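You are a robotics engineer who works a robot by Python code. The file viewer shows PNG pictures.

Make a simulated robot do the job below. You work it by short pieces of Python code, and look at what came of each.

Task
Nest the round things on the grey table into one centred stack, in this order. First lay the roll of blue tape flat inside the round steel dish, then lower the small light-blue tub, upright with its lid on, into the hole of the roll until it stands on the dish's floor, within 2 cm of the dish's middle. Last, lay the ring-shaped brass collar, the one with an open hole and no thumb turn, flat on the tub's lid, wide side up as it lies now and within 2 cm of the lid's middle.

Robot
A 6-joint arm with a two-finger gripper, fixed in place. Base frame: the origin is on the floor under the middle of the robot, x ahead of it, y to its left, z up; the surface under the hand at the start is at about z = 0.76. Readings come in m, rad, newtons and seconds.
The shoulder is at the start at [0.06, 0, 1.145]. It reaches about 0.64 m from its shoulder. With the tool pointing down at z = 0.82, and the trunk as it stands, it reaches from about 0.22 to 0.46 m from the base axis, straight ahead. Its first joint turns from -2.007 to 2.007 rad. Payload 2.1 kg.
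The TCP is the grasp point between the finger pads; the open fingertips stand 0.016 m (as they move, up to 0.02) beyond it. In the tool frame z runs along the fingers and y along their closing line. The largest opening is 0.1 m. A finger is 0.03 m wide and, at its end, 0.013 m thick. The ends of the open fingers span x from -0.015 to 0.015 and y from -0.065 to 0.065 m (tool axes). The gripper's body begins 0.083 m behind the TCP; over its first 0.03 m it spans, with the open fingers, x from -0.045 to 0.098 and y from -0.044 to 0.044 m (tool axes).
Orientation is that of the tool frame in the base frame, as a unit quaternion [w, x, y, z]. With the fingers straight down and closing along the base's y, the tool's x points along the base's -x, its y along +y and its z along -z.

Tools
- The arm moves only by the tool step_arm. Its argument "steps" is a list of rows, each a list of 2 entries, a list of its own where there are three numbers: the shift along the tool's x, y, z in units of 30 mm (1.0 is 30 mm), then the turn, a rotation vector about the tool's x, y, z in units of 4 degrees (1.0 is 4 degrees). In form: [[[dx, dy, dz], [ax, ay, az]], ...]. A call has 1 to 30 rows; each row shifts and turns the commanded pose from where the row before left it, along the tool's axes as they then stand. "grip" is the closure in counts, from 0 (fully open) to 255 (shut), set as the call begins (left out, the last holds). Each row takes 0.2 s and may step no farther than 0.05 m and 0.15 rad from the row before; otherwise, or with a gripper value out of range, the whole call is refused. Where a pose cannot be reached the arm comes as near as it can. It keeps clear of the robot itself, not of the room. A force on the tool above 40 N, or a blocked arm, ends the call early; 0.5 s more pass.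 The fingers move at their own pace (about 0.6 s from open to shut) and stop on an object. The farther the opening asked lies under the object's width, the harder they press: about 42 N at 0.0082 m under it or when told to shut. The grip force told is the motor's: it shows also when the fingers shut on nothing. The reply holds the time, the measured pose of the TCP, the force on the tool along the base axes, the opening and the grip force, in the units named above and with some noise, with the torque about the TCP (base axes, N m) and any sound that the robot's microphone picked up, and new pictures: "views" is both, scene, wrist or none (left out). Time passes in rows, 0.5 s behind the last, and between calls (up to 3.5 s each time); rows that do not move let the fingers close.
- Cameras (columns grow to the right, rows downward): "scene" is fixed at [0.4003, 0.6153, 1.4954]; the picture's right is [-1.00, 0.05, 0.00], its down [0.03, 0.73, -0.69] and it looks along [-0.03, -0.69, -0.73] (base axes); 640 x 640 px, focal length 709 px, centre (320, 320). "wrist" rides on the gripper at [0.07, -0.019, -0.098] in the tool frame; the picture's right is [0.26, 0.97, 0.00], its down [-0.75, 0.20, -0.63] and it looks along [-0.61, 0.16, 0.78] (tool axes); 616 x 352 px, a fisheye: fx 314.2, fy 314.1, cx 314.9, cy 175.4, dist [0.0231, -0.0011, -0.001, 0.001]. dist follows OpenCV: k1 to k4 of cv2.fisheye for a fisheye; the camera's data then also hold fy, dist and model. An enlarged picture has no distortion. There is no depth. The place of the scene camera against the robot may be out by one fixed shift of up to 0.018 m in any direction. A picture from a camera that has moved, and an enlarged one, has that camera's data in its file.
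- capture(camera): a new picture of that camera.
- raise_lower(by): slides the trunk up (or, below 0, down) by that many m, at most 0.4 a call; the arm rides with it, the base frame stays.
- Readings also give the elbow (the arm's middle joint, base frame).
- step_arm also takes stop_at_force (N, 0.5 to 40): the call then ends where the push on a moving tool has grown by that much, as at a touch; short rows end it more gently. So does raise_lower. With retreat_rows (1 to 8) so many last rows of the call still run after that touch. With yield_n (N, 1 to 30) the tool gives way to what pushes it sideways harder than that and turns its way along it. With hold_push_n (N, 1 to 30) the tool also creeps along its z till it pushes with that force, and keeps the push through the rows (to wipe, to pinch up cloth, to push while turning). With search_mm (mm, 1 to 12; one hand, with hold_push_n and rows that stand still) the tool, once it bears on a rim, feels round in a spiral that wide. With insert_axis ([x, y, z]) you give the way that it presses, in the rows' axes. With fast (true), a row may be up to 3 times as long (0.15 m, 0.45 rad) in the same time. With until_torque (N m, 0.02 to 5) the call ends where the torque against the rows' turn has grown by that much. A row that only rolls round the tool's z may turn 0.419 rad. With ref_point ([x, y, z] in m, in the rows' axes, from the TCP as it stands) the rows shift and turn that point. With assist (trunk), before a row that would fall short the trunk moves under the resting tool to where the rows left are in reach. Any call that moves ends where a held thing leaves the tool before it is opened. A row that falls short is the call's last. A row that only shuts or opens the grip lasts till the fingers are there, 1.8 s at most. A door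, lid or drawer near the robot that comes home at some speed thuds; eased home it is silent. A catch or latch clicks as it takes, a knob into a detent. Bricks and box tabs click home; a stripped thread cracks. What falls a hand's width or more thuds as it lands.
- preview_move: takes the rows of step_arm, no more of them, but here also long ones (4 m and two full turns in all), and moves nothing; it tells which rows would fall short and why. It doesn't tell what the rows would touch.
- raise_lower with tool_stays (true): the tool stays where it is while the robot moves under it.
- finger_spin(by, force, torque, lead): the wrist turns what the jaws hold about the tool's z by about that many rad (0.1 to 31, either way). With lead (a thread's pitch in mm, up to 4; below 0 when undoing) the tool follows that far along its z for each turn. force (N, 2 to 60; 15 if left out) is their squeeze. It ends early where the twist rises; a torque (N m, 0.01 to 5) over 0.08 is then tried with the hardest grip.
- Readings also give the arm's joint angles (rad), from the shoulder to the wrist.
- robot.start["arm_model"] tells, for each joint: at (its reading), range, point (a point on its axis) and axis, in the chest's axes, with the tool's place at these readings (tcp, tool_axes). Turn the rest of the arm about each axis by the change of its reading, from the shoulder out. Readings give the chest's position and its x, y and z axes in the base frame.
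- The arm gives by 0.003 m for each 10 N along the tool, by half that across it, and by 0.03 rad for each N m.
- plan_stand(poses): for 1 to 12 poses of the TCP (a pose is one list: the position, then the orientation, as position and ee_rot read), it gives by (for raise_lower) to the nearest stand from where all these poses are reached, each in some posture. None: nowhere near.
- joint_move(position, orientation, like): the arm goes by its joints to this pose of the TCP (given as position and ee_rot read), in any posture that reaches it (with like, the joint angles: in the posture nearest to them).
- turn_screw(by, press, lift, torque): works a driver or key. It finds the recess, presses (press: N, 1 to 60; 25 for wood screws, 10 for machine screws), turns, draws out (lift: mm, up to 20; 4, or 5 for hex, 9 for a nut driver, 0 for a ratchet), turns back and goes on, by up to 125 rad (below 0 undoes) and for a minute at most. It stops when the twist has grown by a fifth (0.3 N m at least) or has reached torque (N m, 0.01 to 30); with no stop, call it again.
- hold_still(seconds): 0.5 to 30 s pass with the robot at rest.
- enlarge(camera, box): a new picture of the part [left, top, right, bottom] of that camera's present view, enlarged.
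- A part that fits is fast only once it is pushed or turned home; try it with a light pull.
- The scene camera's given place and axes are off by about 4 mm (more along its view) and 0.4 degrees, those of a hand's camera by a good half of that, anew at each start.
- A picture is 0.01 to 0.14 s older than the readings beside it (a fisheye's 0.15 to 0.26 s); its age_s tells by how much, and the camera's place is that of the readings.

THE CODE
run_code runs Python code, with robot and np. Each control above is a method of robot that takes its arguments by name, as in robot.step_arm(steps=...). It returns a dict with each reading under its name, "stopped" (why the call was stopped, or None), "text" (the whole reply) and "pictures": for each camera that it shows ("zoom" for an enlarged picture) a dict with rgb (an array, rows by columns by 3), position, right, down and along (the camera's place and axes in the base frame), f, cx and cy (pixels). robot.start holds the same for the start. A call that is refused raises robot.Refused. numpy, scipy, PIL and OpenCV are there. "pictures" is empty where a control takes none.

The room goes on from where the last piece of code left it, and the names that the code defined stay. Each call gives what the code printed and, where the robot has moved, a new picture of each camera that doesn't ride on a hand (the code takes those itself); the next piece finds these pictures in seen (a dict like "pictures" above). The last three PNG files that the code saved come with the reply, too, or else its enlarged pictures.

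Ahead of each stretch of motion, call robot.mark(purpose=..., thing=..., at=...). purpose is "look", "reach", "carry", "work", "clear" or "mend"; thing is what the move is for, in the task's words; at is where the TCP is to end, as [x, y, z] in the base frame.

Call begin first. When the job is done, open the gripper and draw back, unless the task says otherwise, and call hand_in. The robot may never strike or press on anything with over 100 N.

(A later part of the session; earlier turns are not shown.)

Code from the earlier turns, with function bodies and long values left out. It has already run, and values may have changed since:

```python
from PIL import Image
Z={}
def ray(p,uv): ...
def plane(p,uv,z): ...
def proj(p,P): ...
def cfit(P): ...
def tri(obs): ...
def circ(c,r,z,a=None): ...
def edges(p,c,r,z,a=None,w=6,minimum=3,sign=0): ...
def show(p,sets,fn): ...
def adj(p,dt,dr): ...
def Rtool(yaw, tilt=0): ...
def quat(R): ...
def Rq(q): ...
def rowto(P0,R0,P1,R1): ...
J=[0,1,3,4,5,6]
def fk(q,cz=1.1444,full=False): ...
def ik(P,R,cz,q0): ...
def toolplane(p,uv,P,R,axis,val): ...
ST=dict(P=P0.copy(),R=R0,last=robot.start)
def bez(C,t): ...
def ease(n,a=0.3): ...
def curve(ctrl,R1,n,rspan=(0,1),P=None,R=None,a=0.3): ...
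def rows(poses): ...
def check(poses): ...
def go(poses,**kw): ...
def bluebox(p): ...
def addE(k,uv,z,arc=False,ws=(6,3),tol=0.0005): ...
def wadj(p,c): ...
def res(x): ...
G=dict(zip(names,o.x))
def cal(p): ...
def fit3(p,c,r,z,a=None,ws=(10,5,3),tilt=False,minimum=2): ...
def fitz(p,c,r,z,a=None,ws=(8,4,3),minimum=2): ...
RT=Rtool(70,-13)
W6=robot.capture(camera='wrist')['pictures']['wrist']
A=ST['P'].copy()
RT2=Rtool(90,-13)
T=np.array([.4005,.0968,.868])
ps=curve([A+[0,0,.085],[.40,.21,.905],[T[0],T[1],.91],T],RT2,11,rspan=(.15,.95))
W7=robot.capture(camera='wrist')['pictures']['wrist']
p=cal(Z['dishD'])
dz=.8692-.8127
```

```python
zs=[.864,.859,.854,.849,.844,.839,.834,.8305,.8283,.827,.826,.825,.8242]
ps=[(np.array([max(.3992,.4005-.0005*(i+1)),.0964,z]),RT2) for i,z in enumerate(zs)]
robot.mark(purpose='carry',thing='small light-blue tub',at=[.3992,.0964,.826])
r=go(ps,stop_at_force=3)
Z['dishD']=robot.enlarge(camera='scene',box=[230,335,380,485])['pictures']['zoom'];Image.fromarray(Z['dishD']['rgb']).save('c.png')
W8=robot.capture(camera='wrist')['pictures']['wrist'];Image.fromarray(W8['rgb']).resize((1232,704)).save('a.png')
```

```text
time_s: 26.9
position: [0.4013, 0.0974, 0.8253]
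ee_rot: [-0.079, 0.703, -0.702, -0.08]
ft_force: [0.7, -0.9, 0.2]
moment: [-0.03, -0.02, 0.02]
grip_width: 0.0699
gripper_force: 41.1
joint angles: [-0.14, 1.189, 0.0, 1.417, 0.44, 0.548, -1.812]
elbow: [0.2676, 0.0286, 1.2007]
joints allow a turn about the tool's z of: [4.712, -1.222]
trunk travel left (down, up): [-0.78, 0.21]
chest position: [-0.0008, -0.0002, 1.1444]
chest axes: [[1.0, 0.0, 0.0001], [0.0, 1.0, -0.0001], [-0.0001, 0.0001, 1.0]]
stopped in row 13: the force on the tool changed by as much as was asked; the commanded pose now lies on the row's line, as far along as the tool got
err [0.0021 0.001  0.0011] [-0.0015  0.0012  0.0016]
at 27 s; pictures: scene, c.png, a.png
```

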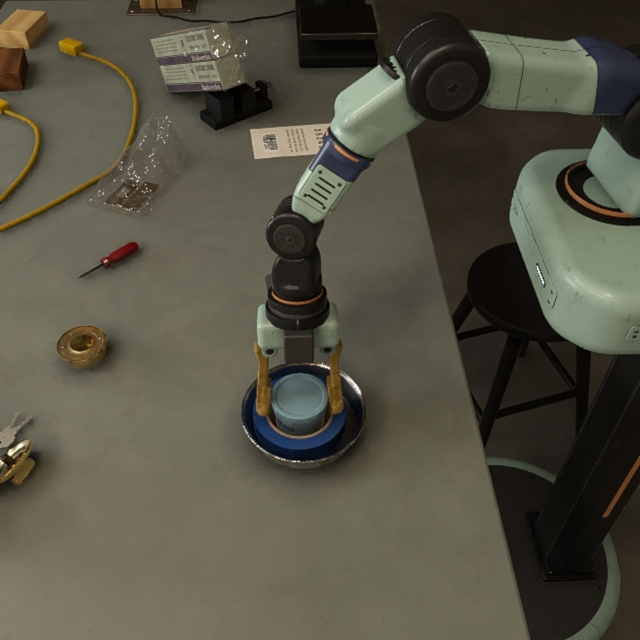

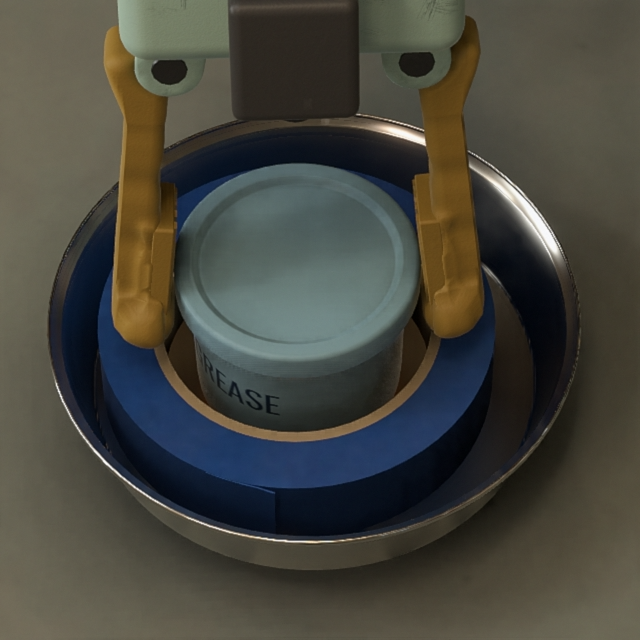

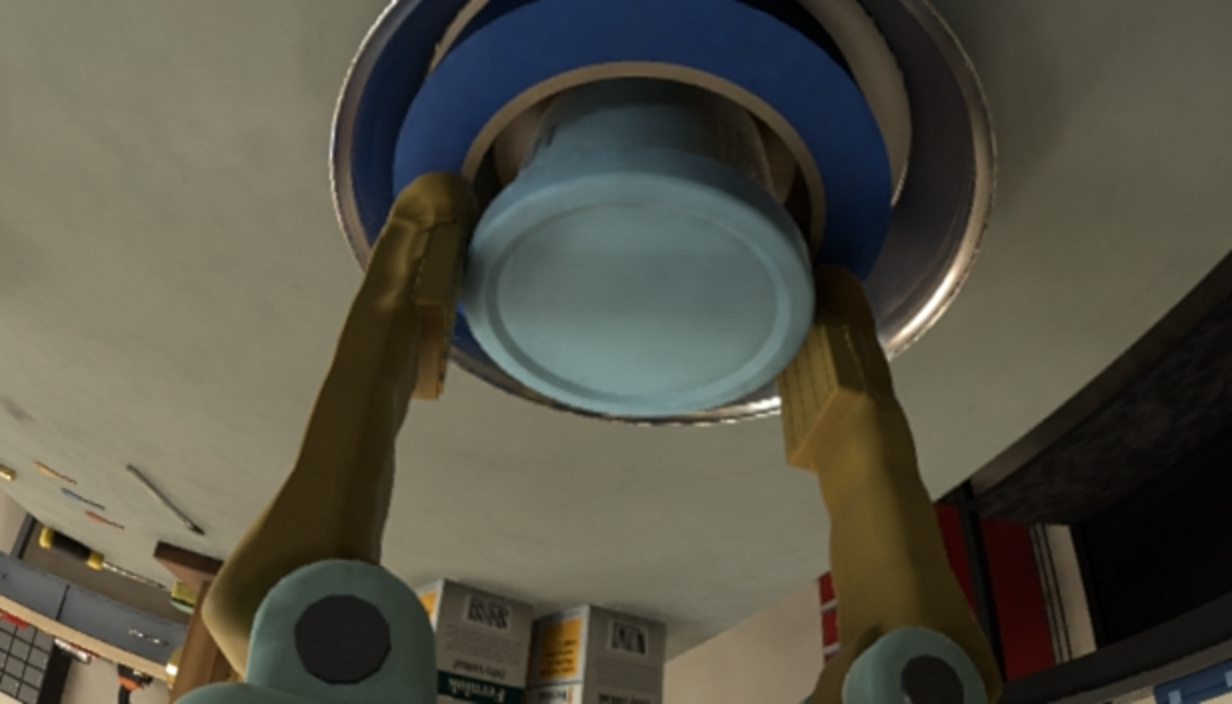

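```python
ST.update(P=np.array([.3992,.0964,.8253]),R=RT2)
def ycurve(ctrl,yt0,yt1,n,rspan=(0,1),P=None,a=0.3):
    ps=curve(ctrl,ST['R'],n,P=P,a=a);s=ease(n,a);u=np.clip((s-rspan[0])/(rspan[1]-rspan[0]),0,1)
    return [(p,Rtool(*(np.array(yt0)*(1-k)+np.array(yt1)*k))) for (p,_),k in zip(ps,u)]
def sim(ps,cz,q):
    for p,R in ps:
        q,e=ik(p,R,cz,q);print(p,q[J].round(2),round(e,4))
    return q
A=ST['P'].copy();Mid=np.array([.54,.02,.885])
seg1=ycurve([A+[0,0,.08],[.42,.085,.905],Mid],(90,-13),(150,50),18,rspan=(.17,1),a=.2)
check(seg1)
q=sim(seg1,1.1444,ST['last']['joint angles'])
print('trunk')
for cz in (1.08,1.0,.93,.875): q=sim(seg1[-1:],cz,q)
seg2=ycurve([[.62,-.026,.87],[.655,-.030,.815]],(150,50),(169,68),9,P=Mid)
print('seg2');q=sim(seg2,.875,q)
RC=Rtool(169,68);Cc=np.array([.686,-.0355,.784]);TG=Cc-RC.apply([.002,0,.004]);print(TG)
q=sim(ycurve([TG],(169,68),(169,68),6,P=seg2[-1][0]),.875,q)
print('carry')
seg4=ycurve([TG+[-.015,0,.07],[.56,.02,.90],[.40,.097,.91],[.397,.098,.865]],(169,68),(155,68),18,P=TG,rspan=(.1,.7))
q=sim(seg4,.875,q)
```

```text
rows 18 max step 0.0146 0.127
every row is in reach
[0.3992 0.0964 0.8273] [-0.14  1.18  1.42  0.44  0.55 -1.81] 0.0
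[0.3993 0.0964 0.8334] [-0.14  1.16  1.44  0.43  0.56 -1.8 ] 0.0
[0.3997 0.0961 0.8436] [-0.14  1.12  1.46  0.42  0.57 -1.79] 0.0
[0.4011 0.0954 0.8577] [-0.13  1.07  1.47  0.4   0.6  -1.77] 0.0
[0.4045 0.0935 0.8718] [-0.17  1.04  1.43  0.25  0.67 -1.67] 0.0
[0.4115 0.0897 0.884 ] [-0.21  1.03  1.36  0.1   0.75 -1.58] 0.0
[0.4223 0.0838 0.8917] [-0.24  1.05  1.28 -0.04  0.82 -1.54] 0.0
[0.4348 0.077  0.8952] [-0.27  1.08  1.19 -0.16  0.87 -1.53] 0.0
[0.4476 0.0701 0.8962] [-0.3   1.12  1.13 -0.27  0.89 -1.52] 0.0
[0.4605 0.0631 0.8959] [-0.32  1.15  1.09 -0.39  0.88 -1.51] 0.0
[0.4733 0.0561 0.8948] [-0.33  1.17  1.09 -0.52  0.85 -1.49] 0.0
[0.4861 0.0492 0.8933] [-0.34  1.18  1.11 -0.67  0.79 -1.44] 0.0
[0.4989 0.0423 0.8915] [-0.35  1.2   1.16 -0.85  0.73 -1.35] 0.0
[0.5117 0.0353 0.8896] [-0.34  1.21  1.21 -1.08  0.66 -1.22] 0.0
[0.5241 0.0286 0.8876] [-0.33  1.23  1.26 -1.35  0.62 -1.04] 0.0
[0.5329 0.0238 0.8862] [-0.32  1.25  1.29 -1.56  0.61 -0.88] 0.0
[0.5382 0.021  0.8853] [-0.31  1.26  1.31 -1.7   0.61 -0.79] 0.0
[0.54  0.02  0.885] [-0.3   1.27  1.31 -1.74  0.61 -0.75] 0.0
trunk
[0.54  0.02  0.885] [-0.3   1.03  1.45 -1.6   0.6  -0.93] 0.0
[0.54  0.02  0.885] [-0.3   0.79  1.48 -1.29  0.63 -1.3 ] 0.0
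[0.54  0.02  0.885] [-0.3   0.65  1.37 -1.01  0.73 -1.66] 0.0
[0.54  0.02  0.885] [-0.3   0.59  1.19 -0.83  0.87 -1.92] 0.0
seg2
[0.5437 0.0179 0.8843] [-0.29  0.6   1.19 -0.84  0.85 -1.92] 0.0
[0.5549 0.0116 0.8818] [-0.27  0.62  1.2  -0.87  0.78 -1.93] 0.0
[0.5734 0.0016 0.8763] [-0.22  0.66  1.19 -0.92  0.67 -1.92] 0.0
[ 0.5931 -0.0083  0.8684] [-0.17  0.71  1.18 -1.    0.55 -1.9 ] 0.0
[ 0.6122 -0.017   0.8578] [-0.12  0.78  1.15 -1.12  0.44 -1.83] 0.0
[ 0.6301 -0.0239  0.8443] [-0.08  0.86  1.11 -1.3   0.33 -1.69] 0.0
[ 0.6448 -0.0282  0.829 ] [-0.05  0.95  1.07 -1.6   0.25 -1.42] 0.0
[ 0.6526 -0.0297  0.8186] [-0.03  1.    1.04 -1.87  0.22 -1.18] 0.0
[ 0.655 -0.03   0.815] [-0.02  1.02  1.03 -1.97  0.22 -1.08] 0.0
[ 0.6816 -0.0346  0.7836]
[ 0.6568 -0.0303  0.8129] [-0.02  1.04  1.   -1.95  0.21 -1.11] 0.0
[ 0.662  -0.0312  0.8067] [-0.02  1.09  0.93 -1.86  0.2  -1.2 ] 0.0
[ 0.6683 -0.0323  0.7993] [-0.02  1.15  0.84 -1.71  0.2  -1.35] 0.0
[ 0.6746 -0.0334  0.7919] [-0.01  1.23  0.72 -1.48  0.19 -1.58] 0.0
[ 0.6799 -0.0343  0.7857] [-0.01  1.31  0.58 -1.2   0.2  -1.87] 0.0
[ 0.6816 -0.0346  0.7836] [-0.01  1.35  0.51 -1.07  0.21 -2.  ] 0.0
carry
[ 0.681  -0.0346  0.7862] [-0.01  1.33  0.54 -1.1   0.21 -1.97] 0.0
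[ 0.6786 -0.0342  0.7938] [-0.01  1.27  0.62 -1.2   0.2  -1.87] 0.0
[ 0.673  -0.0325  0.8057] [-0.02  1.18  0.75 -1.39  0.2  -1.68] 0.0
[ 0.6625 -0.0284  0.8205] [-0.03  1.06  0.91 -1.62  0.21 -1.43] 0.0
[ 0.6459 -0.0212  0.8362] [-0.06  0.94  1.09 -1.77  0.27 -1.25] 0.0
[ 0.6237 -0.0111  0.8512] [-0.11  0.8   1.27 -1.84  0.36 -1.14] 0.0
[0.6001 0.0001 0.863 ] [-0.17  0.69  1.43 -1.84  0.44 -1.09] 0.0
[0.5756 0.0118 0.8725] [-0.23  0.59  1.56 -1.81  0.53 -1.07] 0.0
[0.5506 0.0239 0.8798] [-0.31  0.5   1.68 -1.76  0.62 -1.06] 0.0
[0.5253 0.0362 0.8854] [-0.39  0.43  1.77 -1.7   0.71 -1.05] 0.0
[0.4996 0.0486 0.8892] [-0.48  0.37  1.85 -1.63  0.81 -1.04] 0.0
[0.4739 0.0611 0.8911] [-0.57  0.31  1.92 -1.58  0.9  -1.02] 0.0
[0.448  0.0736 0.8906] [-0.67  0.26  2.01 -1.55  0.98 -0.98] 0.0
[0.4267 0.0839 0.8876] [-0.75  0.23  2.07 -1.51  1.04 -0.94] 0.0
[0.4107 0.0916 0.882 ] [-0.82  0.22  2.11 -1.49  1.09 -0.89] 0.0
[0.4009 0.0962 0.8745] [-0.86  0.23  2.15 -1.48  1.11 -0.84] 0.0
[0.3974 0.0978 0.8676] [-0.88  0.24  2.16 -1.49  1.12 -0.8 ] 0.0
[0.397 0.098 0.865] [-0.88  0.25  2.17 -1.49  1.12 -0.79] 0.0
at 27 s; pictures: scene
```

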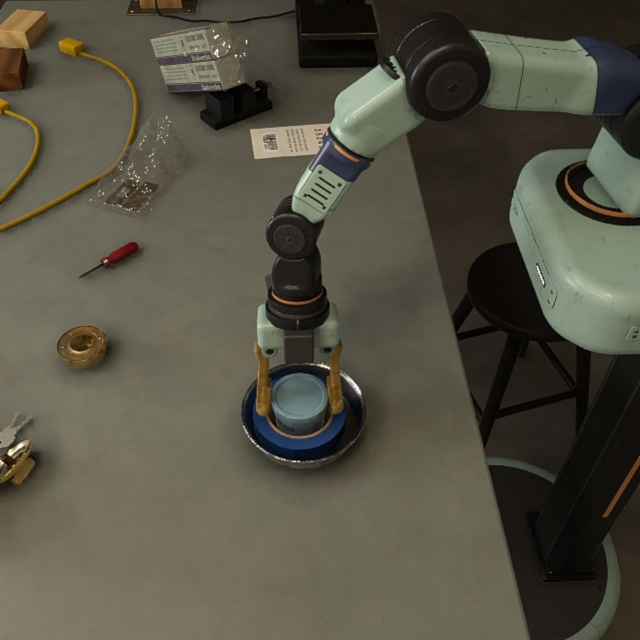

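```python
robot.mark(purpose='clear',thing='small light-blue tub',at=[.401,.096,.826])
r=go([(A,RT2)],grip=30)
if r['grip_width']>.08:
    seg1=ycurve([A+[0,0,.08],[.42,.085,.905],Mid],(90,-13),(150,50),16,rspan=(.17,1),a=.2)
    if check(seg1):
        robot.mark(purpose='reach',thing='ring-shaped brass collar',at=TG.round(4).tolist())
        r=go(seg1)
        if not r['stopped']:
            r=robot.raise_lower(by=-0.272,tool_stays=True);print(r['text']);ST['last']=r
W9=robot.capture(camera='wrist')['pictures']['wrist']
Image.fromarray(show(W9,[proj(cal(W9),circ((G['collar_x'],G['collar_y']),G['collar_rt'],G['collar_zt'])[::8])],None)).resize((1232,704)).save('a.png')
```

```text
time_s: 27.6
position: [0.4013, 0.0976, 0.8252]
ee_rot: [-0.079, 0.703, -0.702, -0.08]
ft_force: [0.7, -0.8, 0.1]
mean force: [-0.07, -0.28, 0.06]
moment: [-0.02, 0.01, -0.02]
grip_width: 0.0884
gripper_force: 0.1
joint angles: [-0.14, 1.189, 0.0, 1.417, 0.44, 0.546, -1.812]
elbow: [0.2676, 0.0286, 1.2007]
joints allow a turn about the tool's z of: [4.712, -1.222]
trunk travel left (down, up): [-0.78, 0.21]
chest position: [-0.0006, -0.0, 1.1444]
chest axes: [[1.0, 0.0, -0.0001], [0.0, 1.0, -0.0002], [0.0001, 0.0002, 1.0]]
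err [ 0.0021  0.0012 -0.0001] [-0.0015  0.0012  0.0016]
rows 16 max step 0.0165 0.143
every row is in reach
time_s: 31.1
position: [0.54, 0.0201, 0.8854]
ee_rot: [0.111, 0.875, -0.235, 0.407]
ft_force: [-0.4, -0.2, -0.6]
moment: [0.0, -0.01, -0.01]
grip_width: 0.0884
gripper_force: 0.0
joint angles: [-0.305, 1.265, 0.0, 1.311, -1.728, 0.609, -0.766]
elbow: [0.2667, 0.0644, 1.1831]
joints allow a turn about the tool's z of: [3.665, -2.269]
trunk travel left (down, up): [-0.78, 0.21]
chest position: [-0.0006, -0.0002, 1.1444]
chest axes: [[1.0, 0.0, -0.0001], [0.0, 1.0, -0.0001], [0.0001, 0.0001, 1.0]]
err [0.     0.0001 0.0004] [-0.002   0.0025 -0.0025]
time_s: 35.5
position: [0.5407, 0.0209, 0.8875]
ee_rot: [0.111, 0.875, -0.236, 0.408]
ft_force: [0.5, 0.1, 0.2]
moment: [0.04, 0.04, -0.03]
grip_width: 0.0884
gripper_force: 0.0
joint angles: [-0.304, 0.593, 0.0, 1.178, -0.819, 0.885, -1.932]
elbow: [0.1997, 0.0432, 1.0378]
trunk travel left (down, up): [-0.508, 0.482]
chest position: [0.0002, 0.0005, 0.8753]
chest axes: [[1.0, 0.0, 0.0], [0.0, 1.0, -0.0002], [0.0, 0.0002, 1.0]]
at 36 s; pictures: scene, a.png
```

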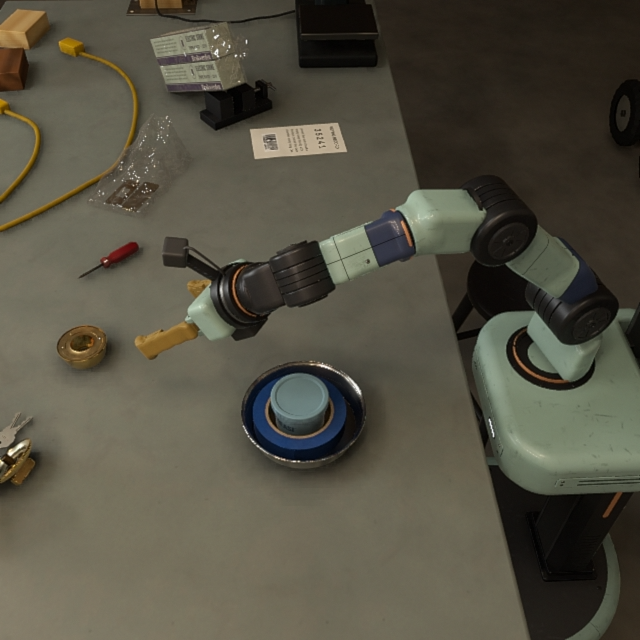

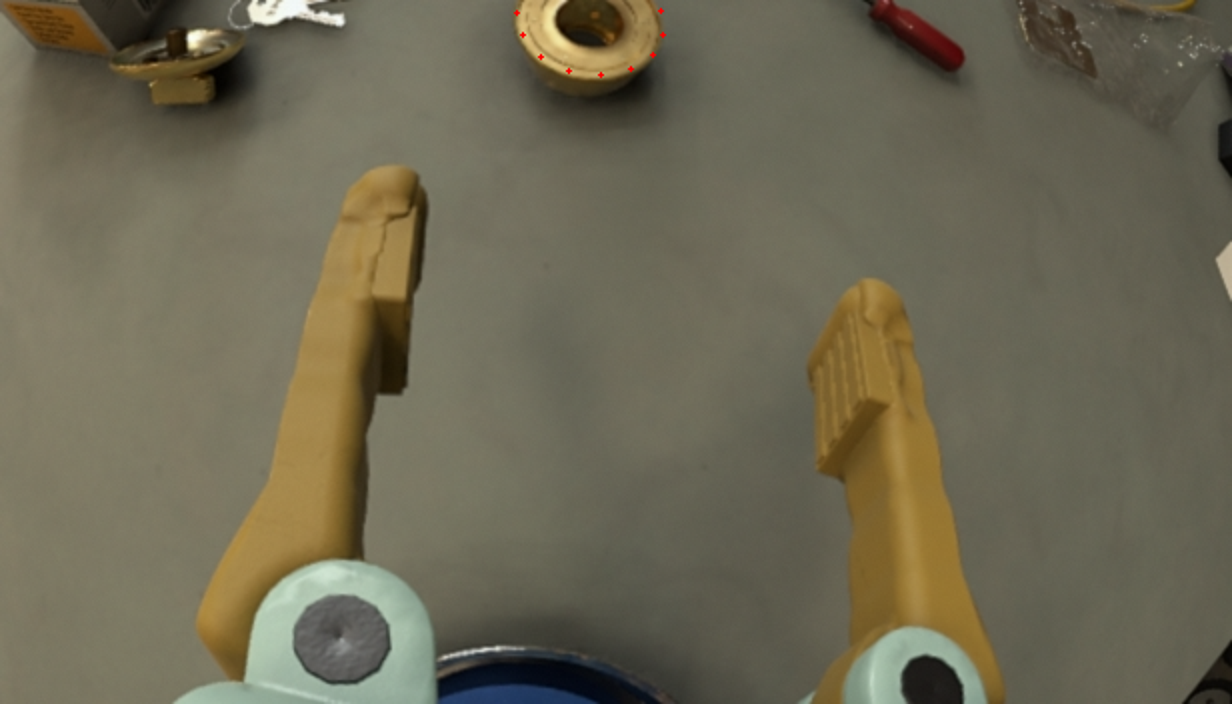

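```python
PG=np.array([.657,-.030,.808])
seg2=ycurve([[.62,-.026,.865],PG],(150,50),(169,68),8,P=Mid)
seg3=ycurve([TG],(169,68),(169,68),6,P=PG)
if check(seg2+seg3):
    robot.mark(purpose='reach',thing='ring-shaped brass collar',at=TG.round(4).tolist())
    r=go(seg2)
    W10=robot.capture(camera='wrist')['pictures']['wrist']
    Image.fromarray(show(W10,[proj(cal(W10),circ((G['collar_x'],G['collar_y']),G['collar_rt'],G['collar_zt'])[::8]),proj(cal(W10),circ((G['collar_x'],G['collar_y']),G['collar_rh'],G['collar_zh'])[::8])],None)).resize((1232,704)).save('a.png')
    Z['colD']=robot.enlarge(camera='scene',box=[40,240,220,420])['pictures']['zoom'];Image.fromarray(Z['colD']['rgb']).save('c.png')
```

```text
rows 14 max step 0.027 0.081
every row is in reach
time_s: 37.6
position: [0.6568, -0.0294, 0.8095]
ee_rot: [0.053, 0.825, -0.078, 0.558]
ft_force: [0.7, -0.2, 0.1]
moment: [-0.02, 0.03, 0.03]
grip_width: 0.0884
gripper_force: 0.1
joint angles: [-0.023, 1.049, 0.0, 1.005, -2.007, 0.218, -1.045]
elbow: [0.2636, 0.0066, 0.9571]
joints allow a turn about the tool's z of: [4.189, -1.92]
trunk travel left (down, up): [-0.508, 0.482]
chest position: [0.0002, 0.0004, 0.8754]
chest axes: [[1.0, 0.0, 0.0], [0.0, 1.0, -0.0001], [0.0, 0.0001, 1.0]]
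err [-0.0002  0.0006  0.0015] [-0.0009 -0.0025  0.0032]
at 38 s; pictures: scene, a.png, c.png
```

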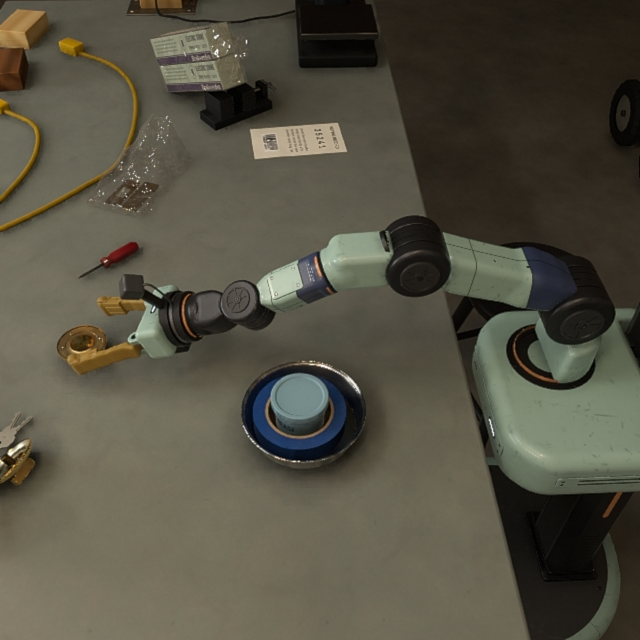

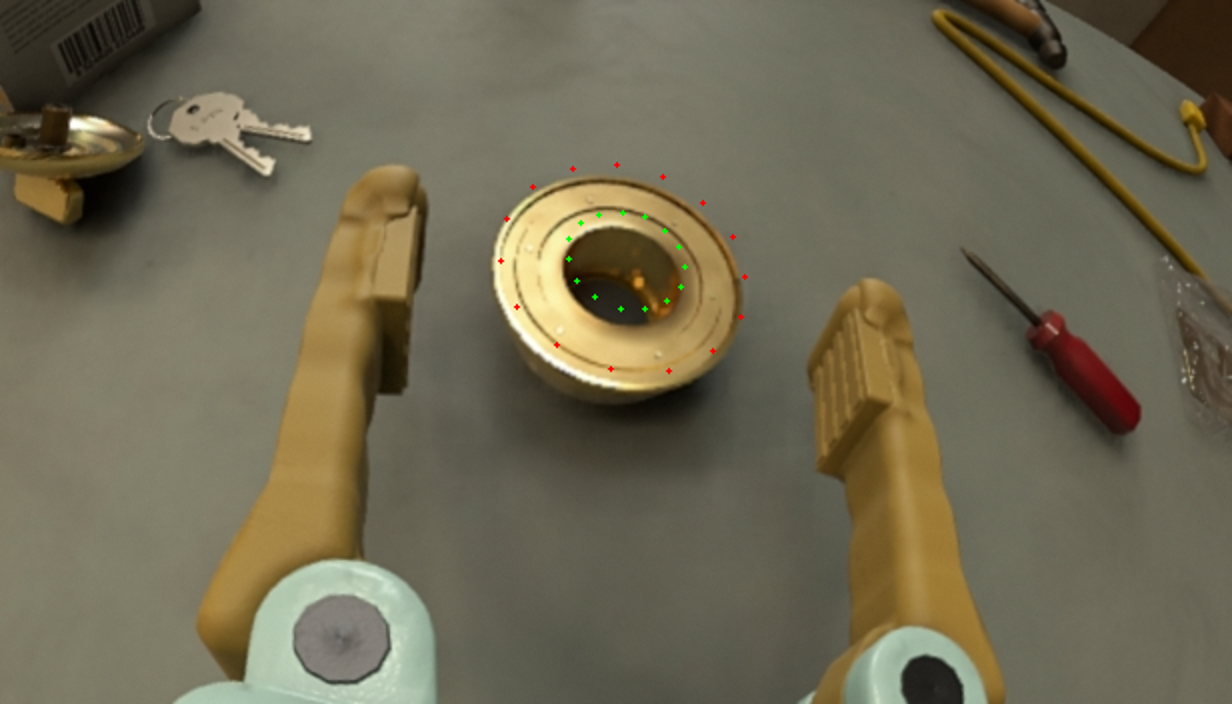

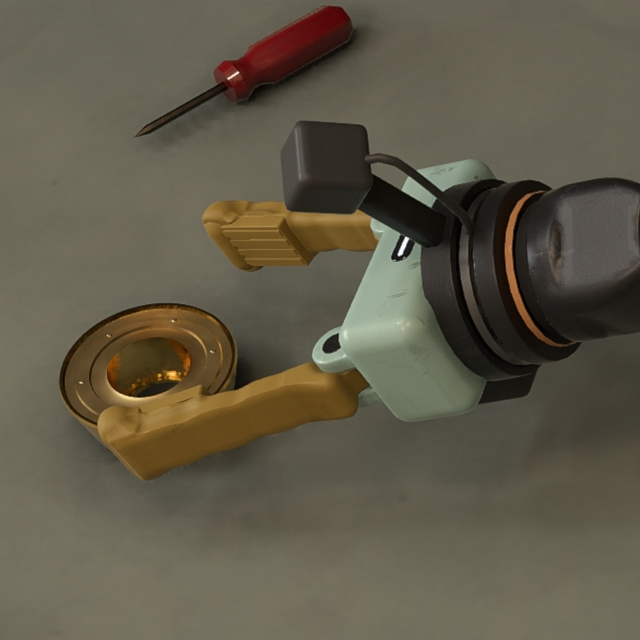

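```python
Z['wcolD']=robot.enlarge(camera='wrist',box=[235,70,385,220])['pictures']['zoom']
p=Z['wcolD']
top=np.array([(493,262),(600,176),(742,295),(640,395),(540,358),(700,217)])/2
hole=np.array([(565,265),(615,226),(681,283),(635,324)])/2
for z in (.780,.783,.785,.787): print(z,cfit(plane(cal(W10),top,z)),cfit(plane(cal(W10),hole,z)),cfit(plane(W10,hole,z)))
f=cfit(plane(cal(W10),hole,.785))
fh,eh=fitz(cal(p),f[:2],f[2],.785,ws=(6,3));ft,et=fitz(cal(p),f[:2],.032,.785,ws=(6,3));print(fh,ft)
show(p,[eh,et],'a.png')
c=proj(cal(p),[fh[0],fh[1],.785])[0]
cs=proj(cal(Z['collar']),[G['collar_x'],G['collar_y'],G['collar_zh']])[0]
print(tri([(cal(p),c),(cal(Z['collar']),cs)]))
print(tri([(cal(p),c),(cal(W9),(589/2,20/2))]))
```

```text
0.78 [ 0.6848 -0.0356  0.0331  0.0004] [ 0.6852 -0.0361  0.0153  0.    ] [ 0.6877 -0.0373  0.0155  0.    ]
0.783 [ 0.6827 -0.0347  0.0324  0.0004] [ 0.683  -0.0352  0.0149  0.    ] [ 0.6856 -0.0364  0.0152  0.    ]
0.785 [ 0.6813 -0.0341  0.0319  0.0004] [ 0.6816 -0.0346  0.0147  0.    ] [ 0.6842 -0.0358  0.0149  0.    ]
0.787 [ 0.6799 -0.0335  0.0313  0.0004] [ 0.6802 -0.034   0.0144  0.    ] [ 0.6828 -0.0352  0.0147  0.    ]
[ 0.6812 -0.0341  0.0149  0.    ] [ 0.682  -0.0344  0.0317  0.0001]
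(array([ 0.6851, -0.0359,  0.7828]), [np.float64(0.0020997369706677533), np.float64(0.0020997369706677485)])
(array([ 0.6784, -0.0321,  0.7909]), [np.float64(0.0012392956867313262), np.float64(0.0012392956867313533)])
at 38 s; pictures: a.png
```

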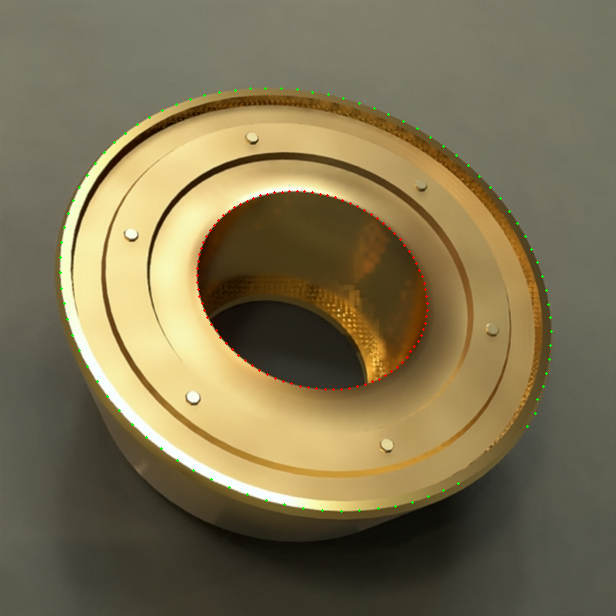

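```python
TG=np.array([.6812,-.035,.7822])
seg3=ycurve([TG],(169,68),(169,68),7,P=PG)
if check(seg3):
    robot.mark(purpose='reach',thing='ring-shaped brass collar',at=TG.tolist())
    r=go(seg3,stop_at_force=5)
    W11=robot.capture(camera='wrist')['pictures']['wrist']
    Pm,Rm=np.array(r['position']),Rq(r['ee_rot'])
    Image.fromarray(show(W11,[proj(cal(W11),circ((.682,-.0344),.0317,.785)[::8]),proj(cal(W11),Pm+Rm.apply([[0,y,0] for y in np.linspace(-.04,.04,11)]))],None)).resize((1232,704)).save('a.png')
    Z['colD']=robot.enlarge(camera='scene',box=[30,260,190,420])['pictures']['zoom'];Image.fromarray(Z['colD']['rgb']).save('c.png')
```

```text
rows 7 max step 0.0073 0.0
every row is in reach
time_s: 39.7
position: [0.6812, -0.0346, 0.7838]
ee_rot: [0.053, 0.825, -0.079, 0.557]
ft_force: [-0.2, -0.6, -0.1]
moment: [0.0, -0.04, -0.01]
grip_width: 0.0884
gripper_force: 0.2
joint angles: [-0.009, 1.337, 0.0, 0.536, -1.141, 0.204, -1.932]
elbow: [0.2789, 0.005, 0.8972]
joints allow a turn about the tool's z of: [5.061, -1.047]
trunk travel left (down, up): [-0.508, 0.482]
chest position: [0.0003, 0.0004, 0.8754]
chest axes: [[1.0, 0.0, -0.0002], [0.0, 1.0, -0.0002], [0.0002, 0.0002, 1.0]]
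err [0.     0.0004 0.0016] [ 0.0004 -0.0009  0.0014]
at 40 s; pictures: scene, a.png, c.png
```

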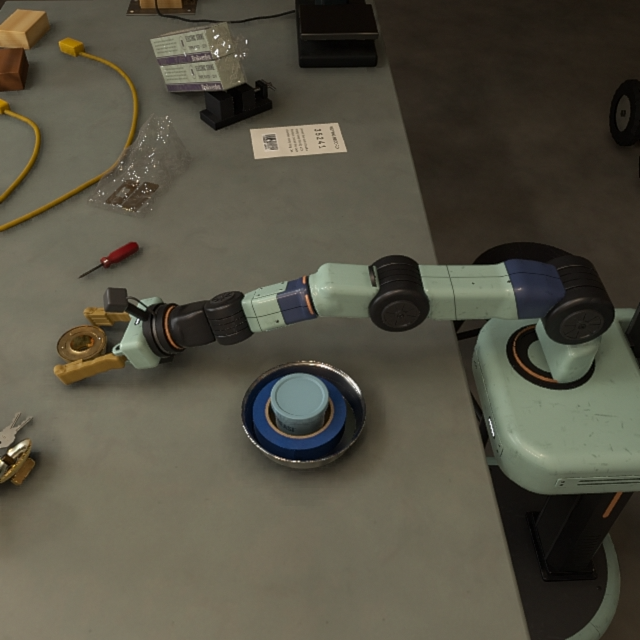

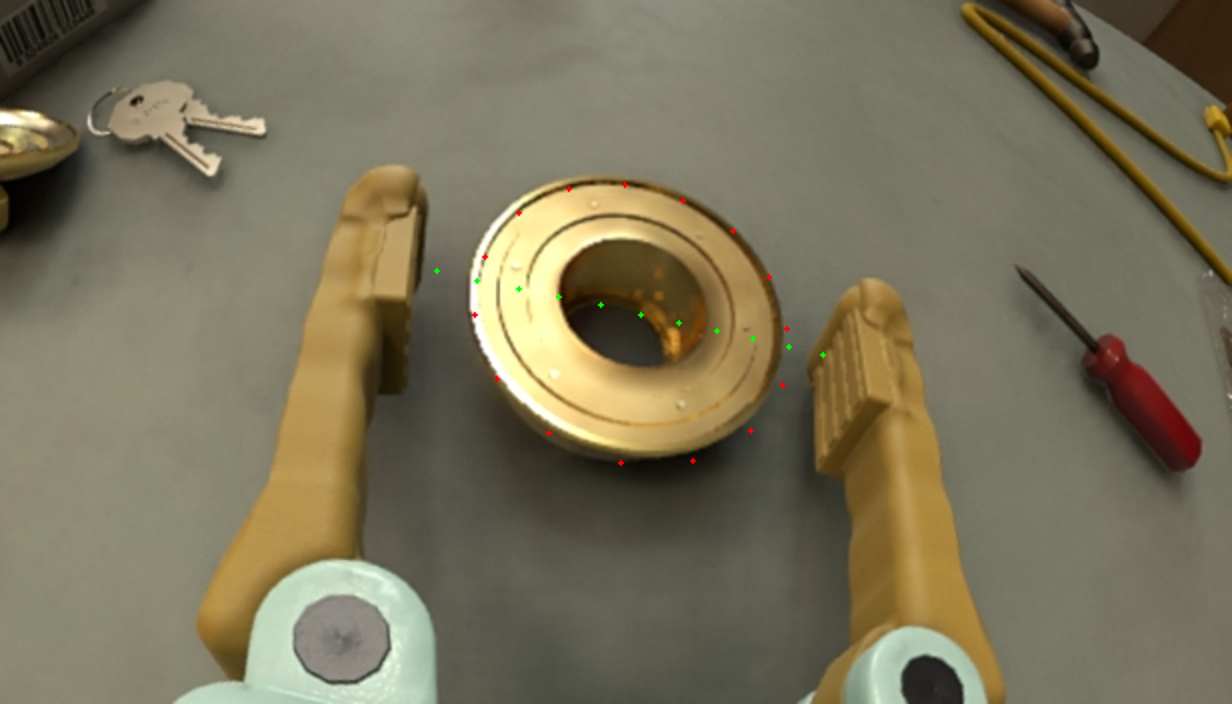

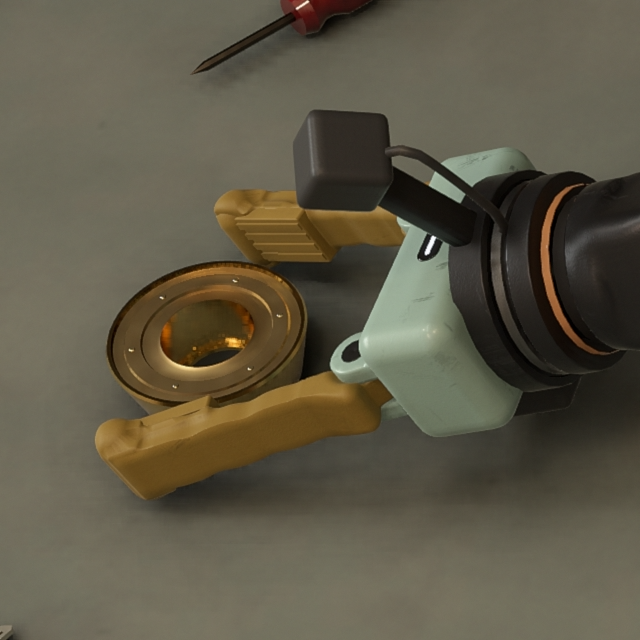

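```python
r=go([(TG,RC)],grip=108)
PGm=np.array(r['position']);RGm=Rq(r['ee_rot'])
W12=robot.capture(camera='wrist')['pictures']['wrist'];Image.fromarray(W12['rgb']).resize((1232,704)).save('a.png')
Z['colD']=robot.enlarge(camera='scene',box=[30,280,160,410])['pictures']['zoom'];Image.fromarray(Z['colD']['rgb']).save('c.png')
Z['dishE']=robot.enlarge(camera='scene',box=[230,335,380,485])['pictures']['zoom']
p=cal(Z['dishE']);LID,e=fitz(p,(.4005,.0975),G['tub_ri'],G['tub_zi']+.0126,ws=(4,3),minimum=1);print('lid',LID);show(p,[e],'b.png');
```

```text
time_s: 40.5
position: [0.6812, -0.0345, 0.7836]
ee_rot: [0.053, 0.825, -0.078, 0.557]
ft_force: [-0.4, -0.6, -0.3]
mean force: [-0.04, 0.21, 0.2]
moment: [-0.01, -0.03, 0.01]
grip_width: 0.0632
gripper_force: 20.5
joint angles: [-0.01, 1.339, 0.0, 0.534, -1.138, 0.206, -1.937]
elbow: [0.2789, 0.005, 0.8972]
joints allow a turn about the tool's z of: [5.061, -1.047]
trunk travel left (down, up): [-0.508, 0.482]
chest position: [0.0003, 0.0004, 0.8754]
chest axes: [[1.0, 0.0, -0.0001], [0.0, 1.0, -0.0001], [0.0001, 0.0001, 1.0]]
err [0.     0.0005 0.0014] [-0.0007 -0.0008  0.0031]
lid [0.4009 0.0983 0.0292 0.0004]
at 40 s; pictures: scene, a.png, c.png, b.png
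```

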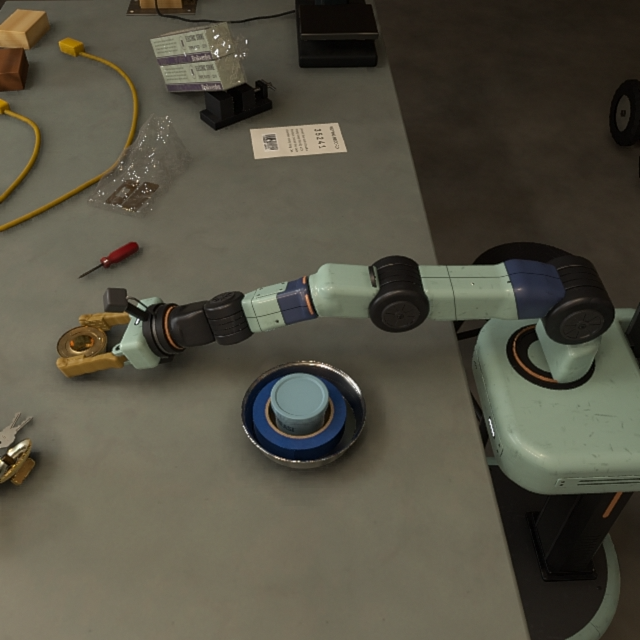

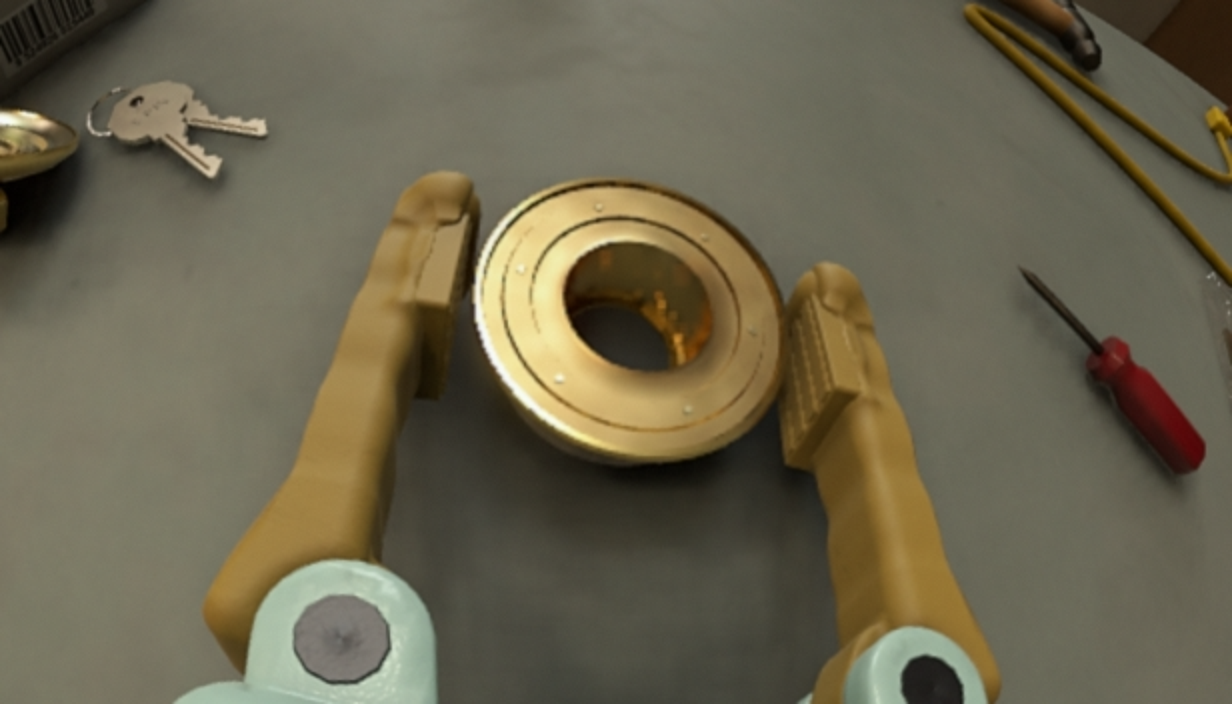

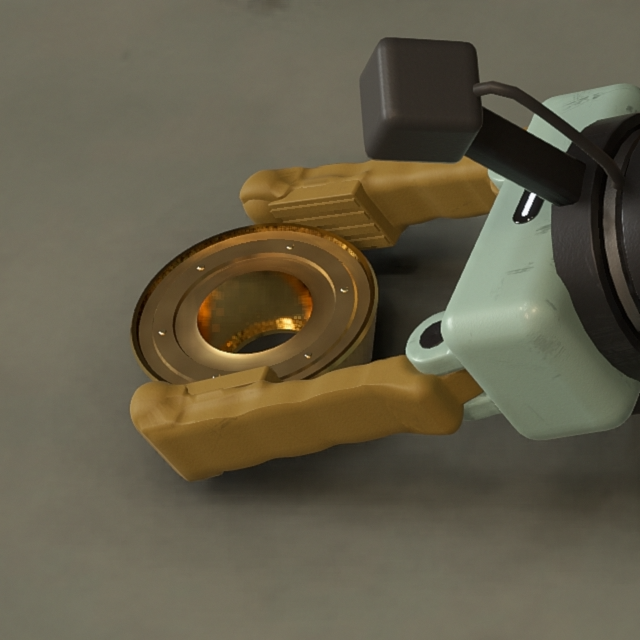

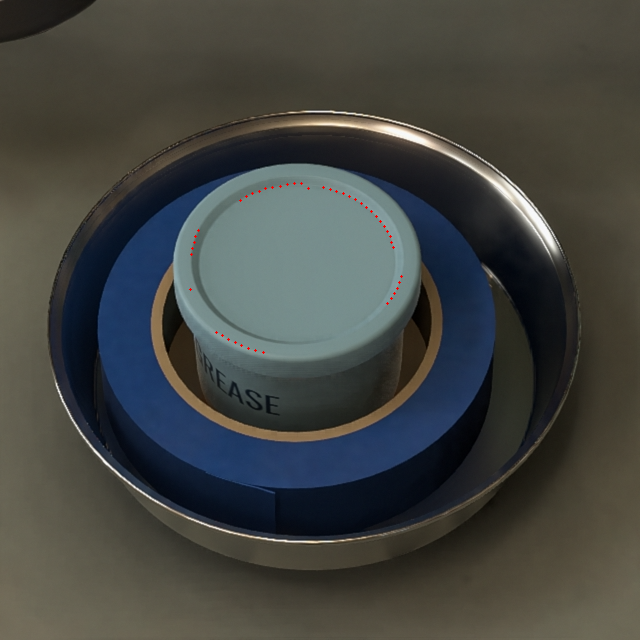

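```python
f=cfit(plane(p,[(190,260),(297,176),(405,260),(297,343)],G['tub_zi']+.0126));print(f)
LID,e=fitz(p,f[:2],f[2],G['tub_zi']+.0126,ws=(3,2),minimum=1);print('lid',LID)
RP=Rtool(155,68)
T=np.array([LID[0]-.002,LID[1]+.0005,.860])
seg4=ycurve([TG+[-.015,0,.07],[.56,.02,.895],[.40,.097,.905],T],(169,68),(155,68),18,P=TG,rspan=(.1,.7))
if check(seg4+[(T-[0,0,.016],RP)]):
    robot.mark(purpose='carry',thing='ring-shaped brass collar',at=[float(T[0]),float(T[1]),.847])
    r=go(seg4,grip=118)
    W13=robot.capture(camera='wrist')['pictures']['wrist'];Image.fromarray(W13['rgb']).resize((1232,704)).save('a.png')
    Z['dishF']=robot.enlarge(camera='scene',box=[230,325,380,475])['pictures']['zoom'];Image.fromarray(Z['dishF']['rgb']).save('c.png')
```

```text
[0.3995 0.0948 0.0293 0.0004]
lid [0.3996 0.0947 0.0293 0.0001]
rows 19 max step 0.0285 0.032
every row is in reach
time_s: 44.3
position: [0.3974, 0.0952, 0.8622]
ee_rot: [0.12, 0.81, -0.18, 0.545]
ft_force: [-0.4, 0.1, -0.7]
moment: [0.0, 0.03, -0.01]
grip_width: 0.0632
gripper_force: 40.2
joint angles: [-0.871, 0.251, 0.0, 2.189, -1.508, 1.112, -0.766]
elbow: [0.1138, 0.0649, 1.0795]
joints allow a turn about the tool's z of: [3.665, -2.094]
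trunk travel left (down, up): [-0.508, 0.482]
chest position: [0.0003, 0.0005, 0.8754]
chest axes: [[1.0, 0.0, -0.0002], [0.0, 1.0, -0.0002], [0.0002, 0.0002, 1.0]]
err [-0.0002 -0.      0.0022] [0.0028 0.0017 0.0002]
at 44 s; pictures: scene, a.png, c.png
```

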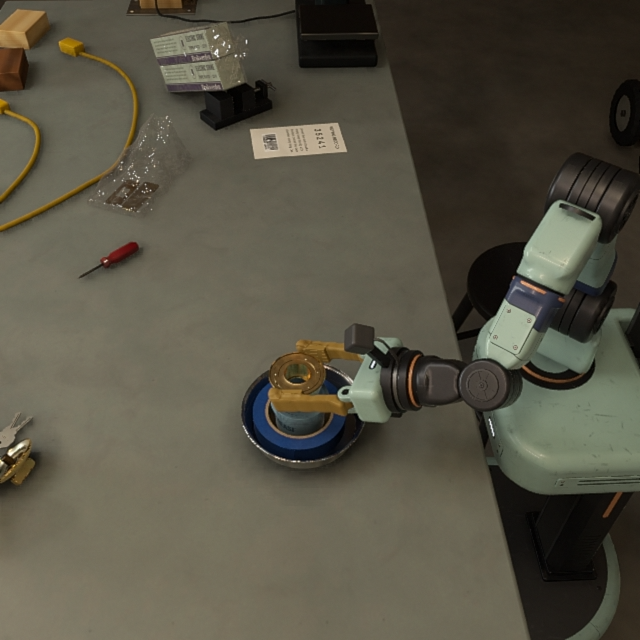

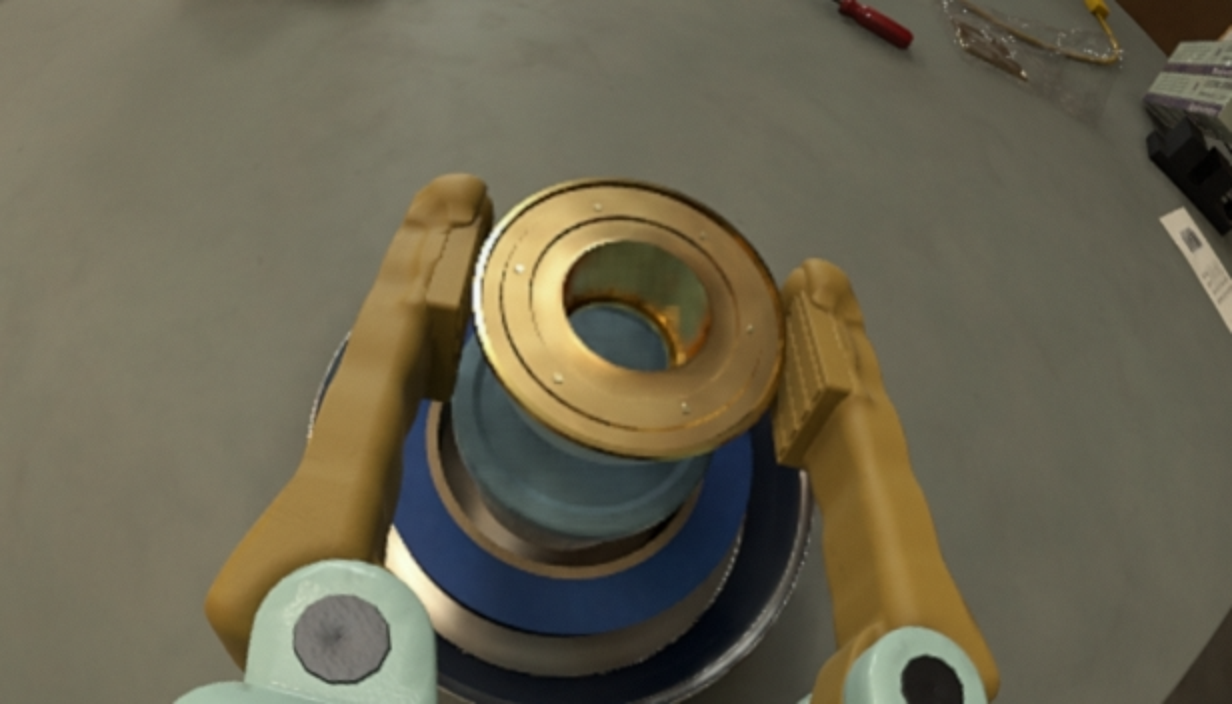

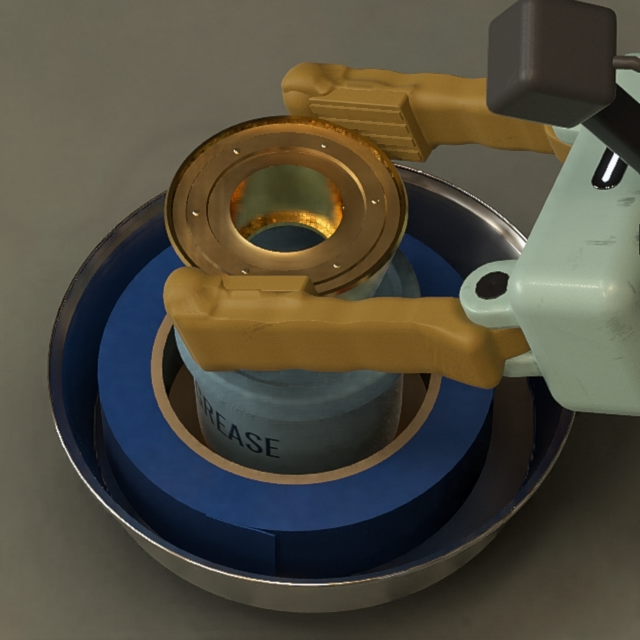

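```python
p=cal(Z['dishF']);dz=.8622-.7836
for dd in (0,.002):
    print('collar scene',fitz(p,cfit(plane(p,[(230,209),(288,164),(344,208),(287,252)],G['collar_zh']+dz+dd))[:2],.015,G['collar_zh']+dz+dd,ws=(3,2))[0])
q=cal(W13)
print('collar wrist',cfit(plane(q,np.array([(564,290),(630,240),(710,320),(650,372)])/2,.785+dz)))
print('lid wrist',cfit(plane(q,np.array([(452,405),(480,485),(590,537),(680,508),(710,460)])/2,G['tub_zl']+.0126)))
print('hole wrist',cfit(plane(q,np.array([(439,420),(470,505),(585,567),(670,538)])/2,.7995)))
```

```text
collar scene [0.4021 0.0926 0.0151 0.0001]
collar scene [0.4021 0.0943 0.0151 0.0001]
collar wrist [0.3997 0.0943 0.0149 0.0002]
lid wrist [0.395  0.0987 0.0328 0.0002]
hole wrist [0.3993 0.0936 0.0407 0.0004]
at 44 s; pictures: none, as the robot has not moved
```

```python
A=ST['P'].copy()
zs=[.857,.853,.850,.848,.847,.846,.845,.844,.843,.842,.841]
ps=[(np.array([A[0]-.0025*min(1,(i+1)/3),A[1]+.0012*min(1,(i+1)/3),z]),RP) for i,z in enumerate(zs)]
robot.mark(purpose='carry',thing='ring-shaped brass collar',at=[float(ps[-1][0][0]),float(ps[-1][0][1]),.846])
r=go(ps,stop_at_force=3)
W14=robot.capture(camera='wrist')['pictures']['wrist'];Image.fromarray(W14['rgb']).resize((1232,704)).save('a.png')
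Z['dishG']=robot.enlarge(camera='scene',box=[230,325,380,475])['pictures']['zoom'];Image.fromarray(Z['dishG']['rgb']).save('c.png')
```

```text
time_s: 45.9
position: [0.395, 0.0957, 0.8505]
ee_rot: [0.12, 0.81, -0.18, 0.545]
ft_force: [0.2, 0.2, 1.1]
moment: [-0.06, -0.01, 0.01]
grip_width: 0.0632
gripper_force: 41.0
joint angles: [-0.881, 0.291, 0.0, 2.204, -1.525, 1.115, -0.705]
elbow: [0.1182, 0.0684, 1.0746]
joints allow a turn about the tool's z of: [3.665, -2.269]
trunk travel left (down, up): [-0.511, 0.479]
chest position: [0.0002, 0.0005, 0.8754]
chest axes: [[1.0, 0.0, 0.0], [0.0, 1.0, -0.0002], [0.0, 0.0002, 1.0]]
stopped in row 6: the force on the tool changed by as much as was asked; the commanded pose now lies on the row's line, as far along as the tool got
err [-0.0001 -0.0007  0.0095] [0.0028 0.0017 0.0002]
at 46 s; pictures: scene, a.png, c.png
```

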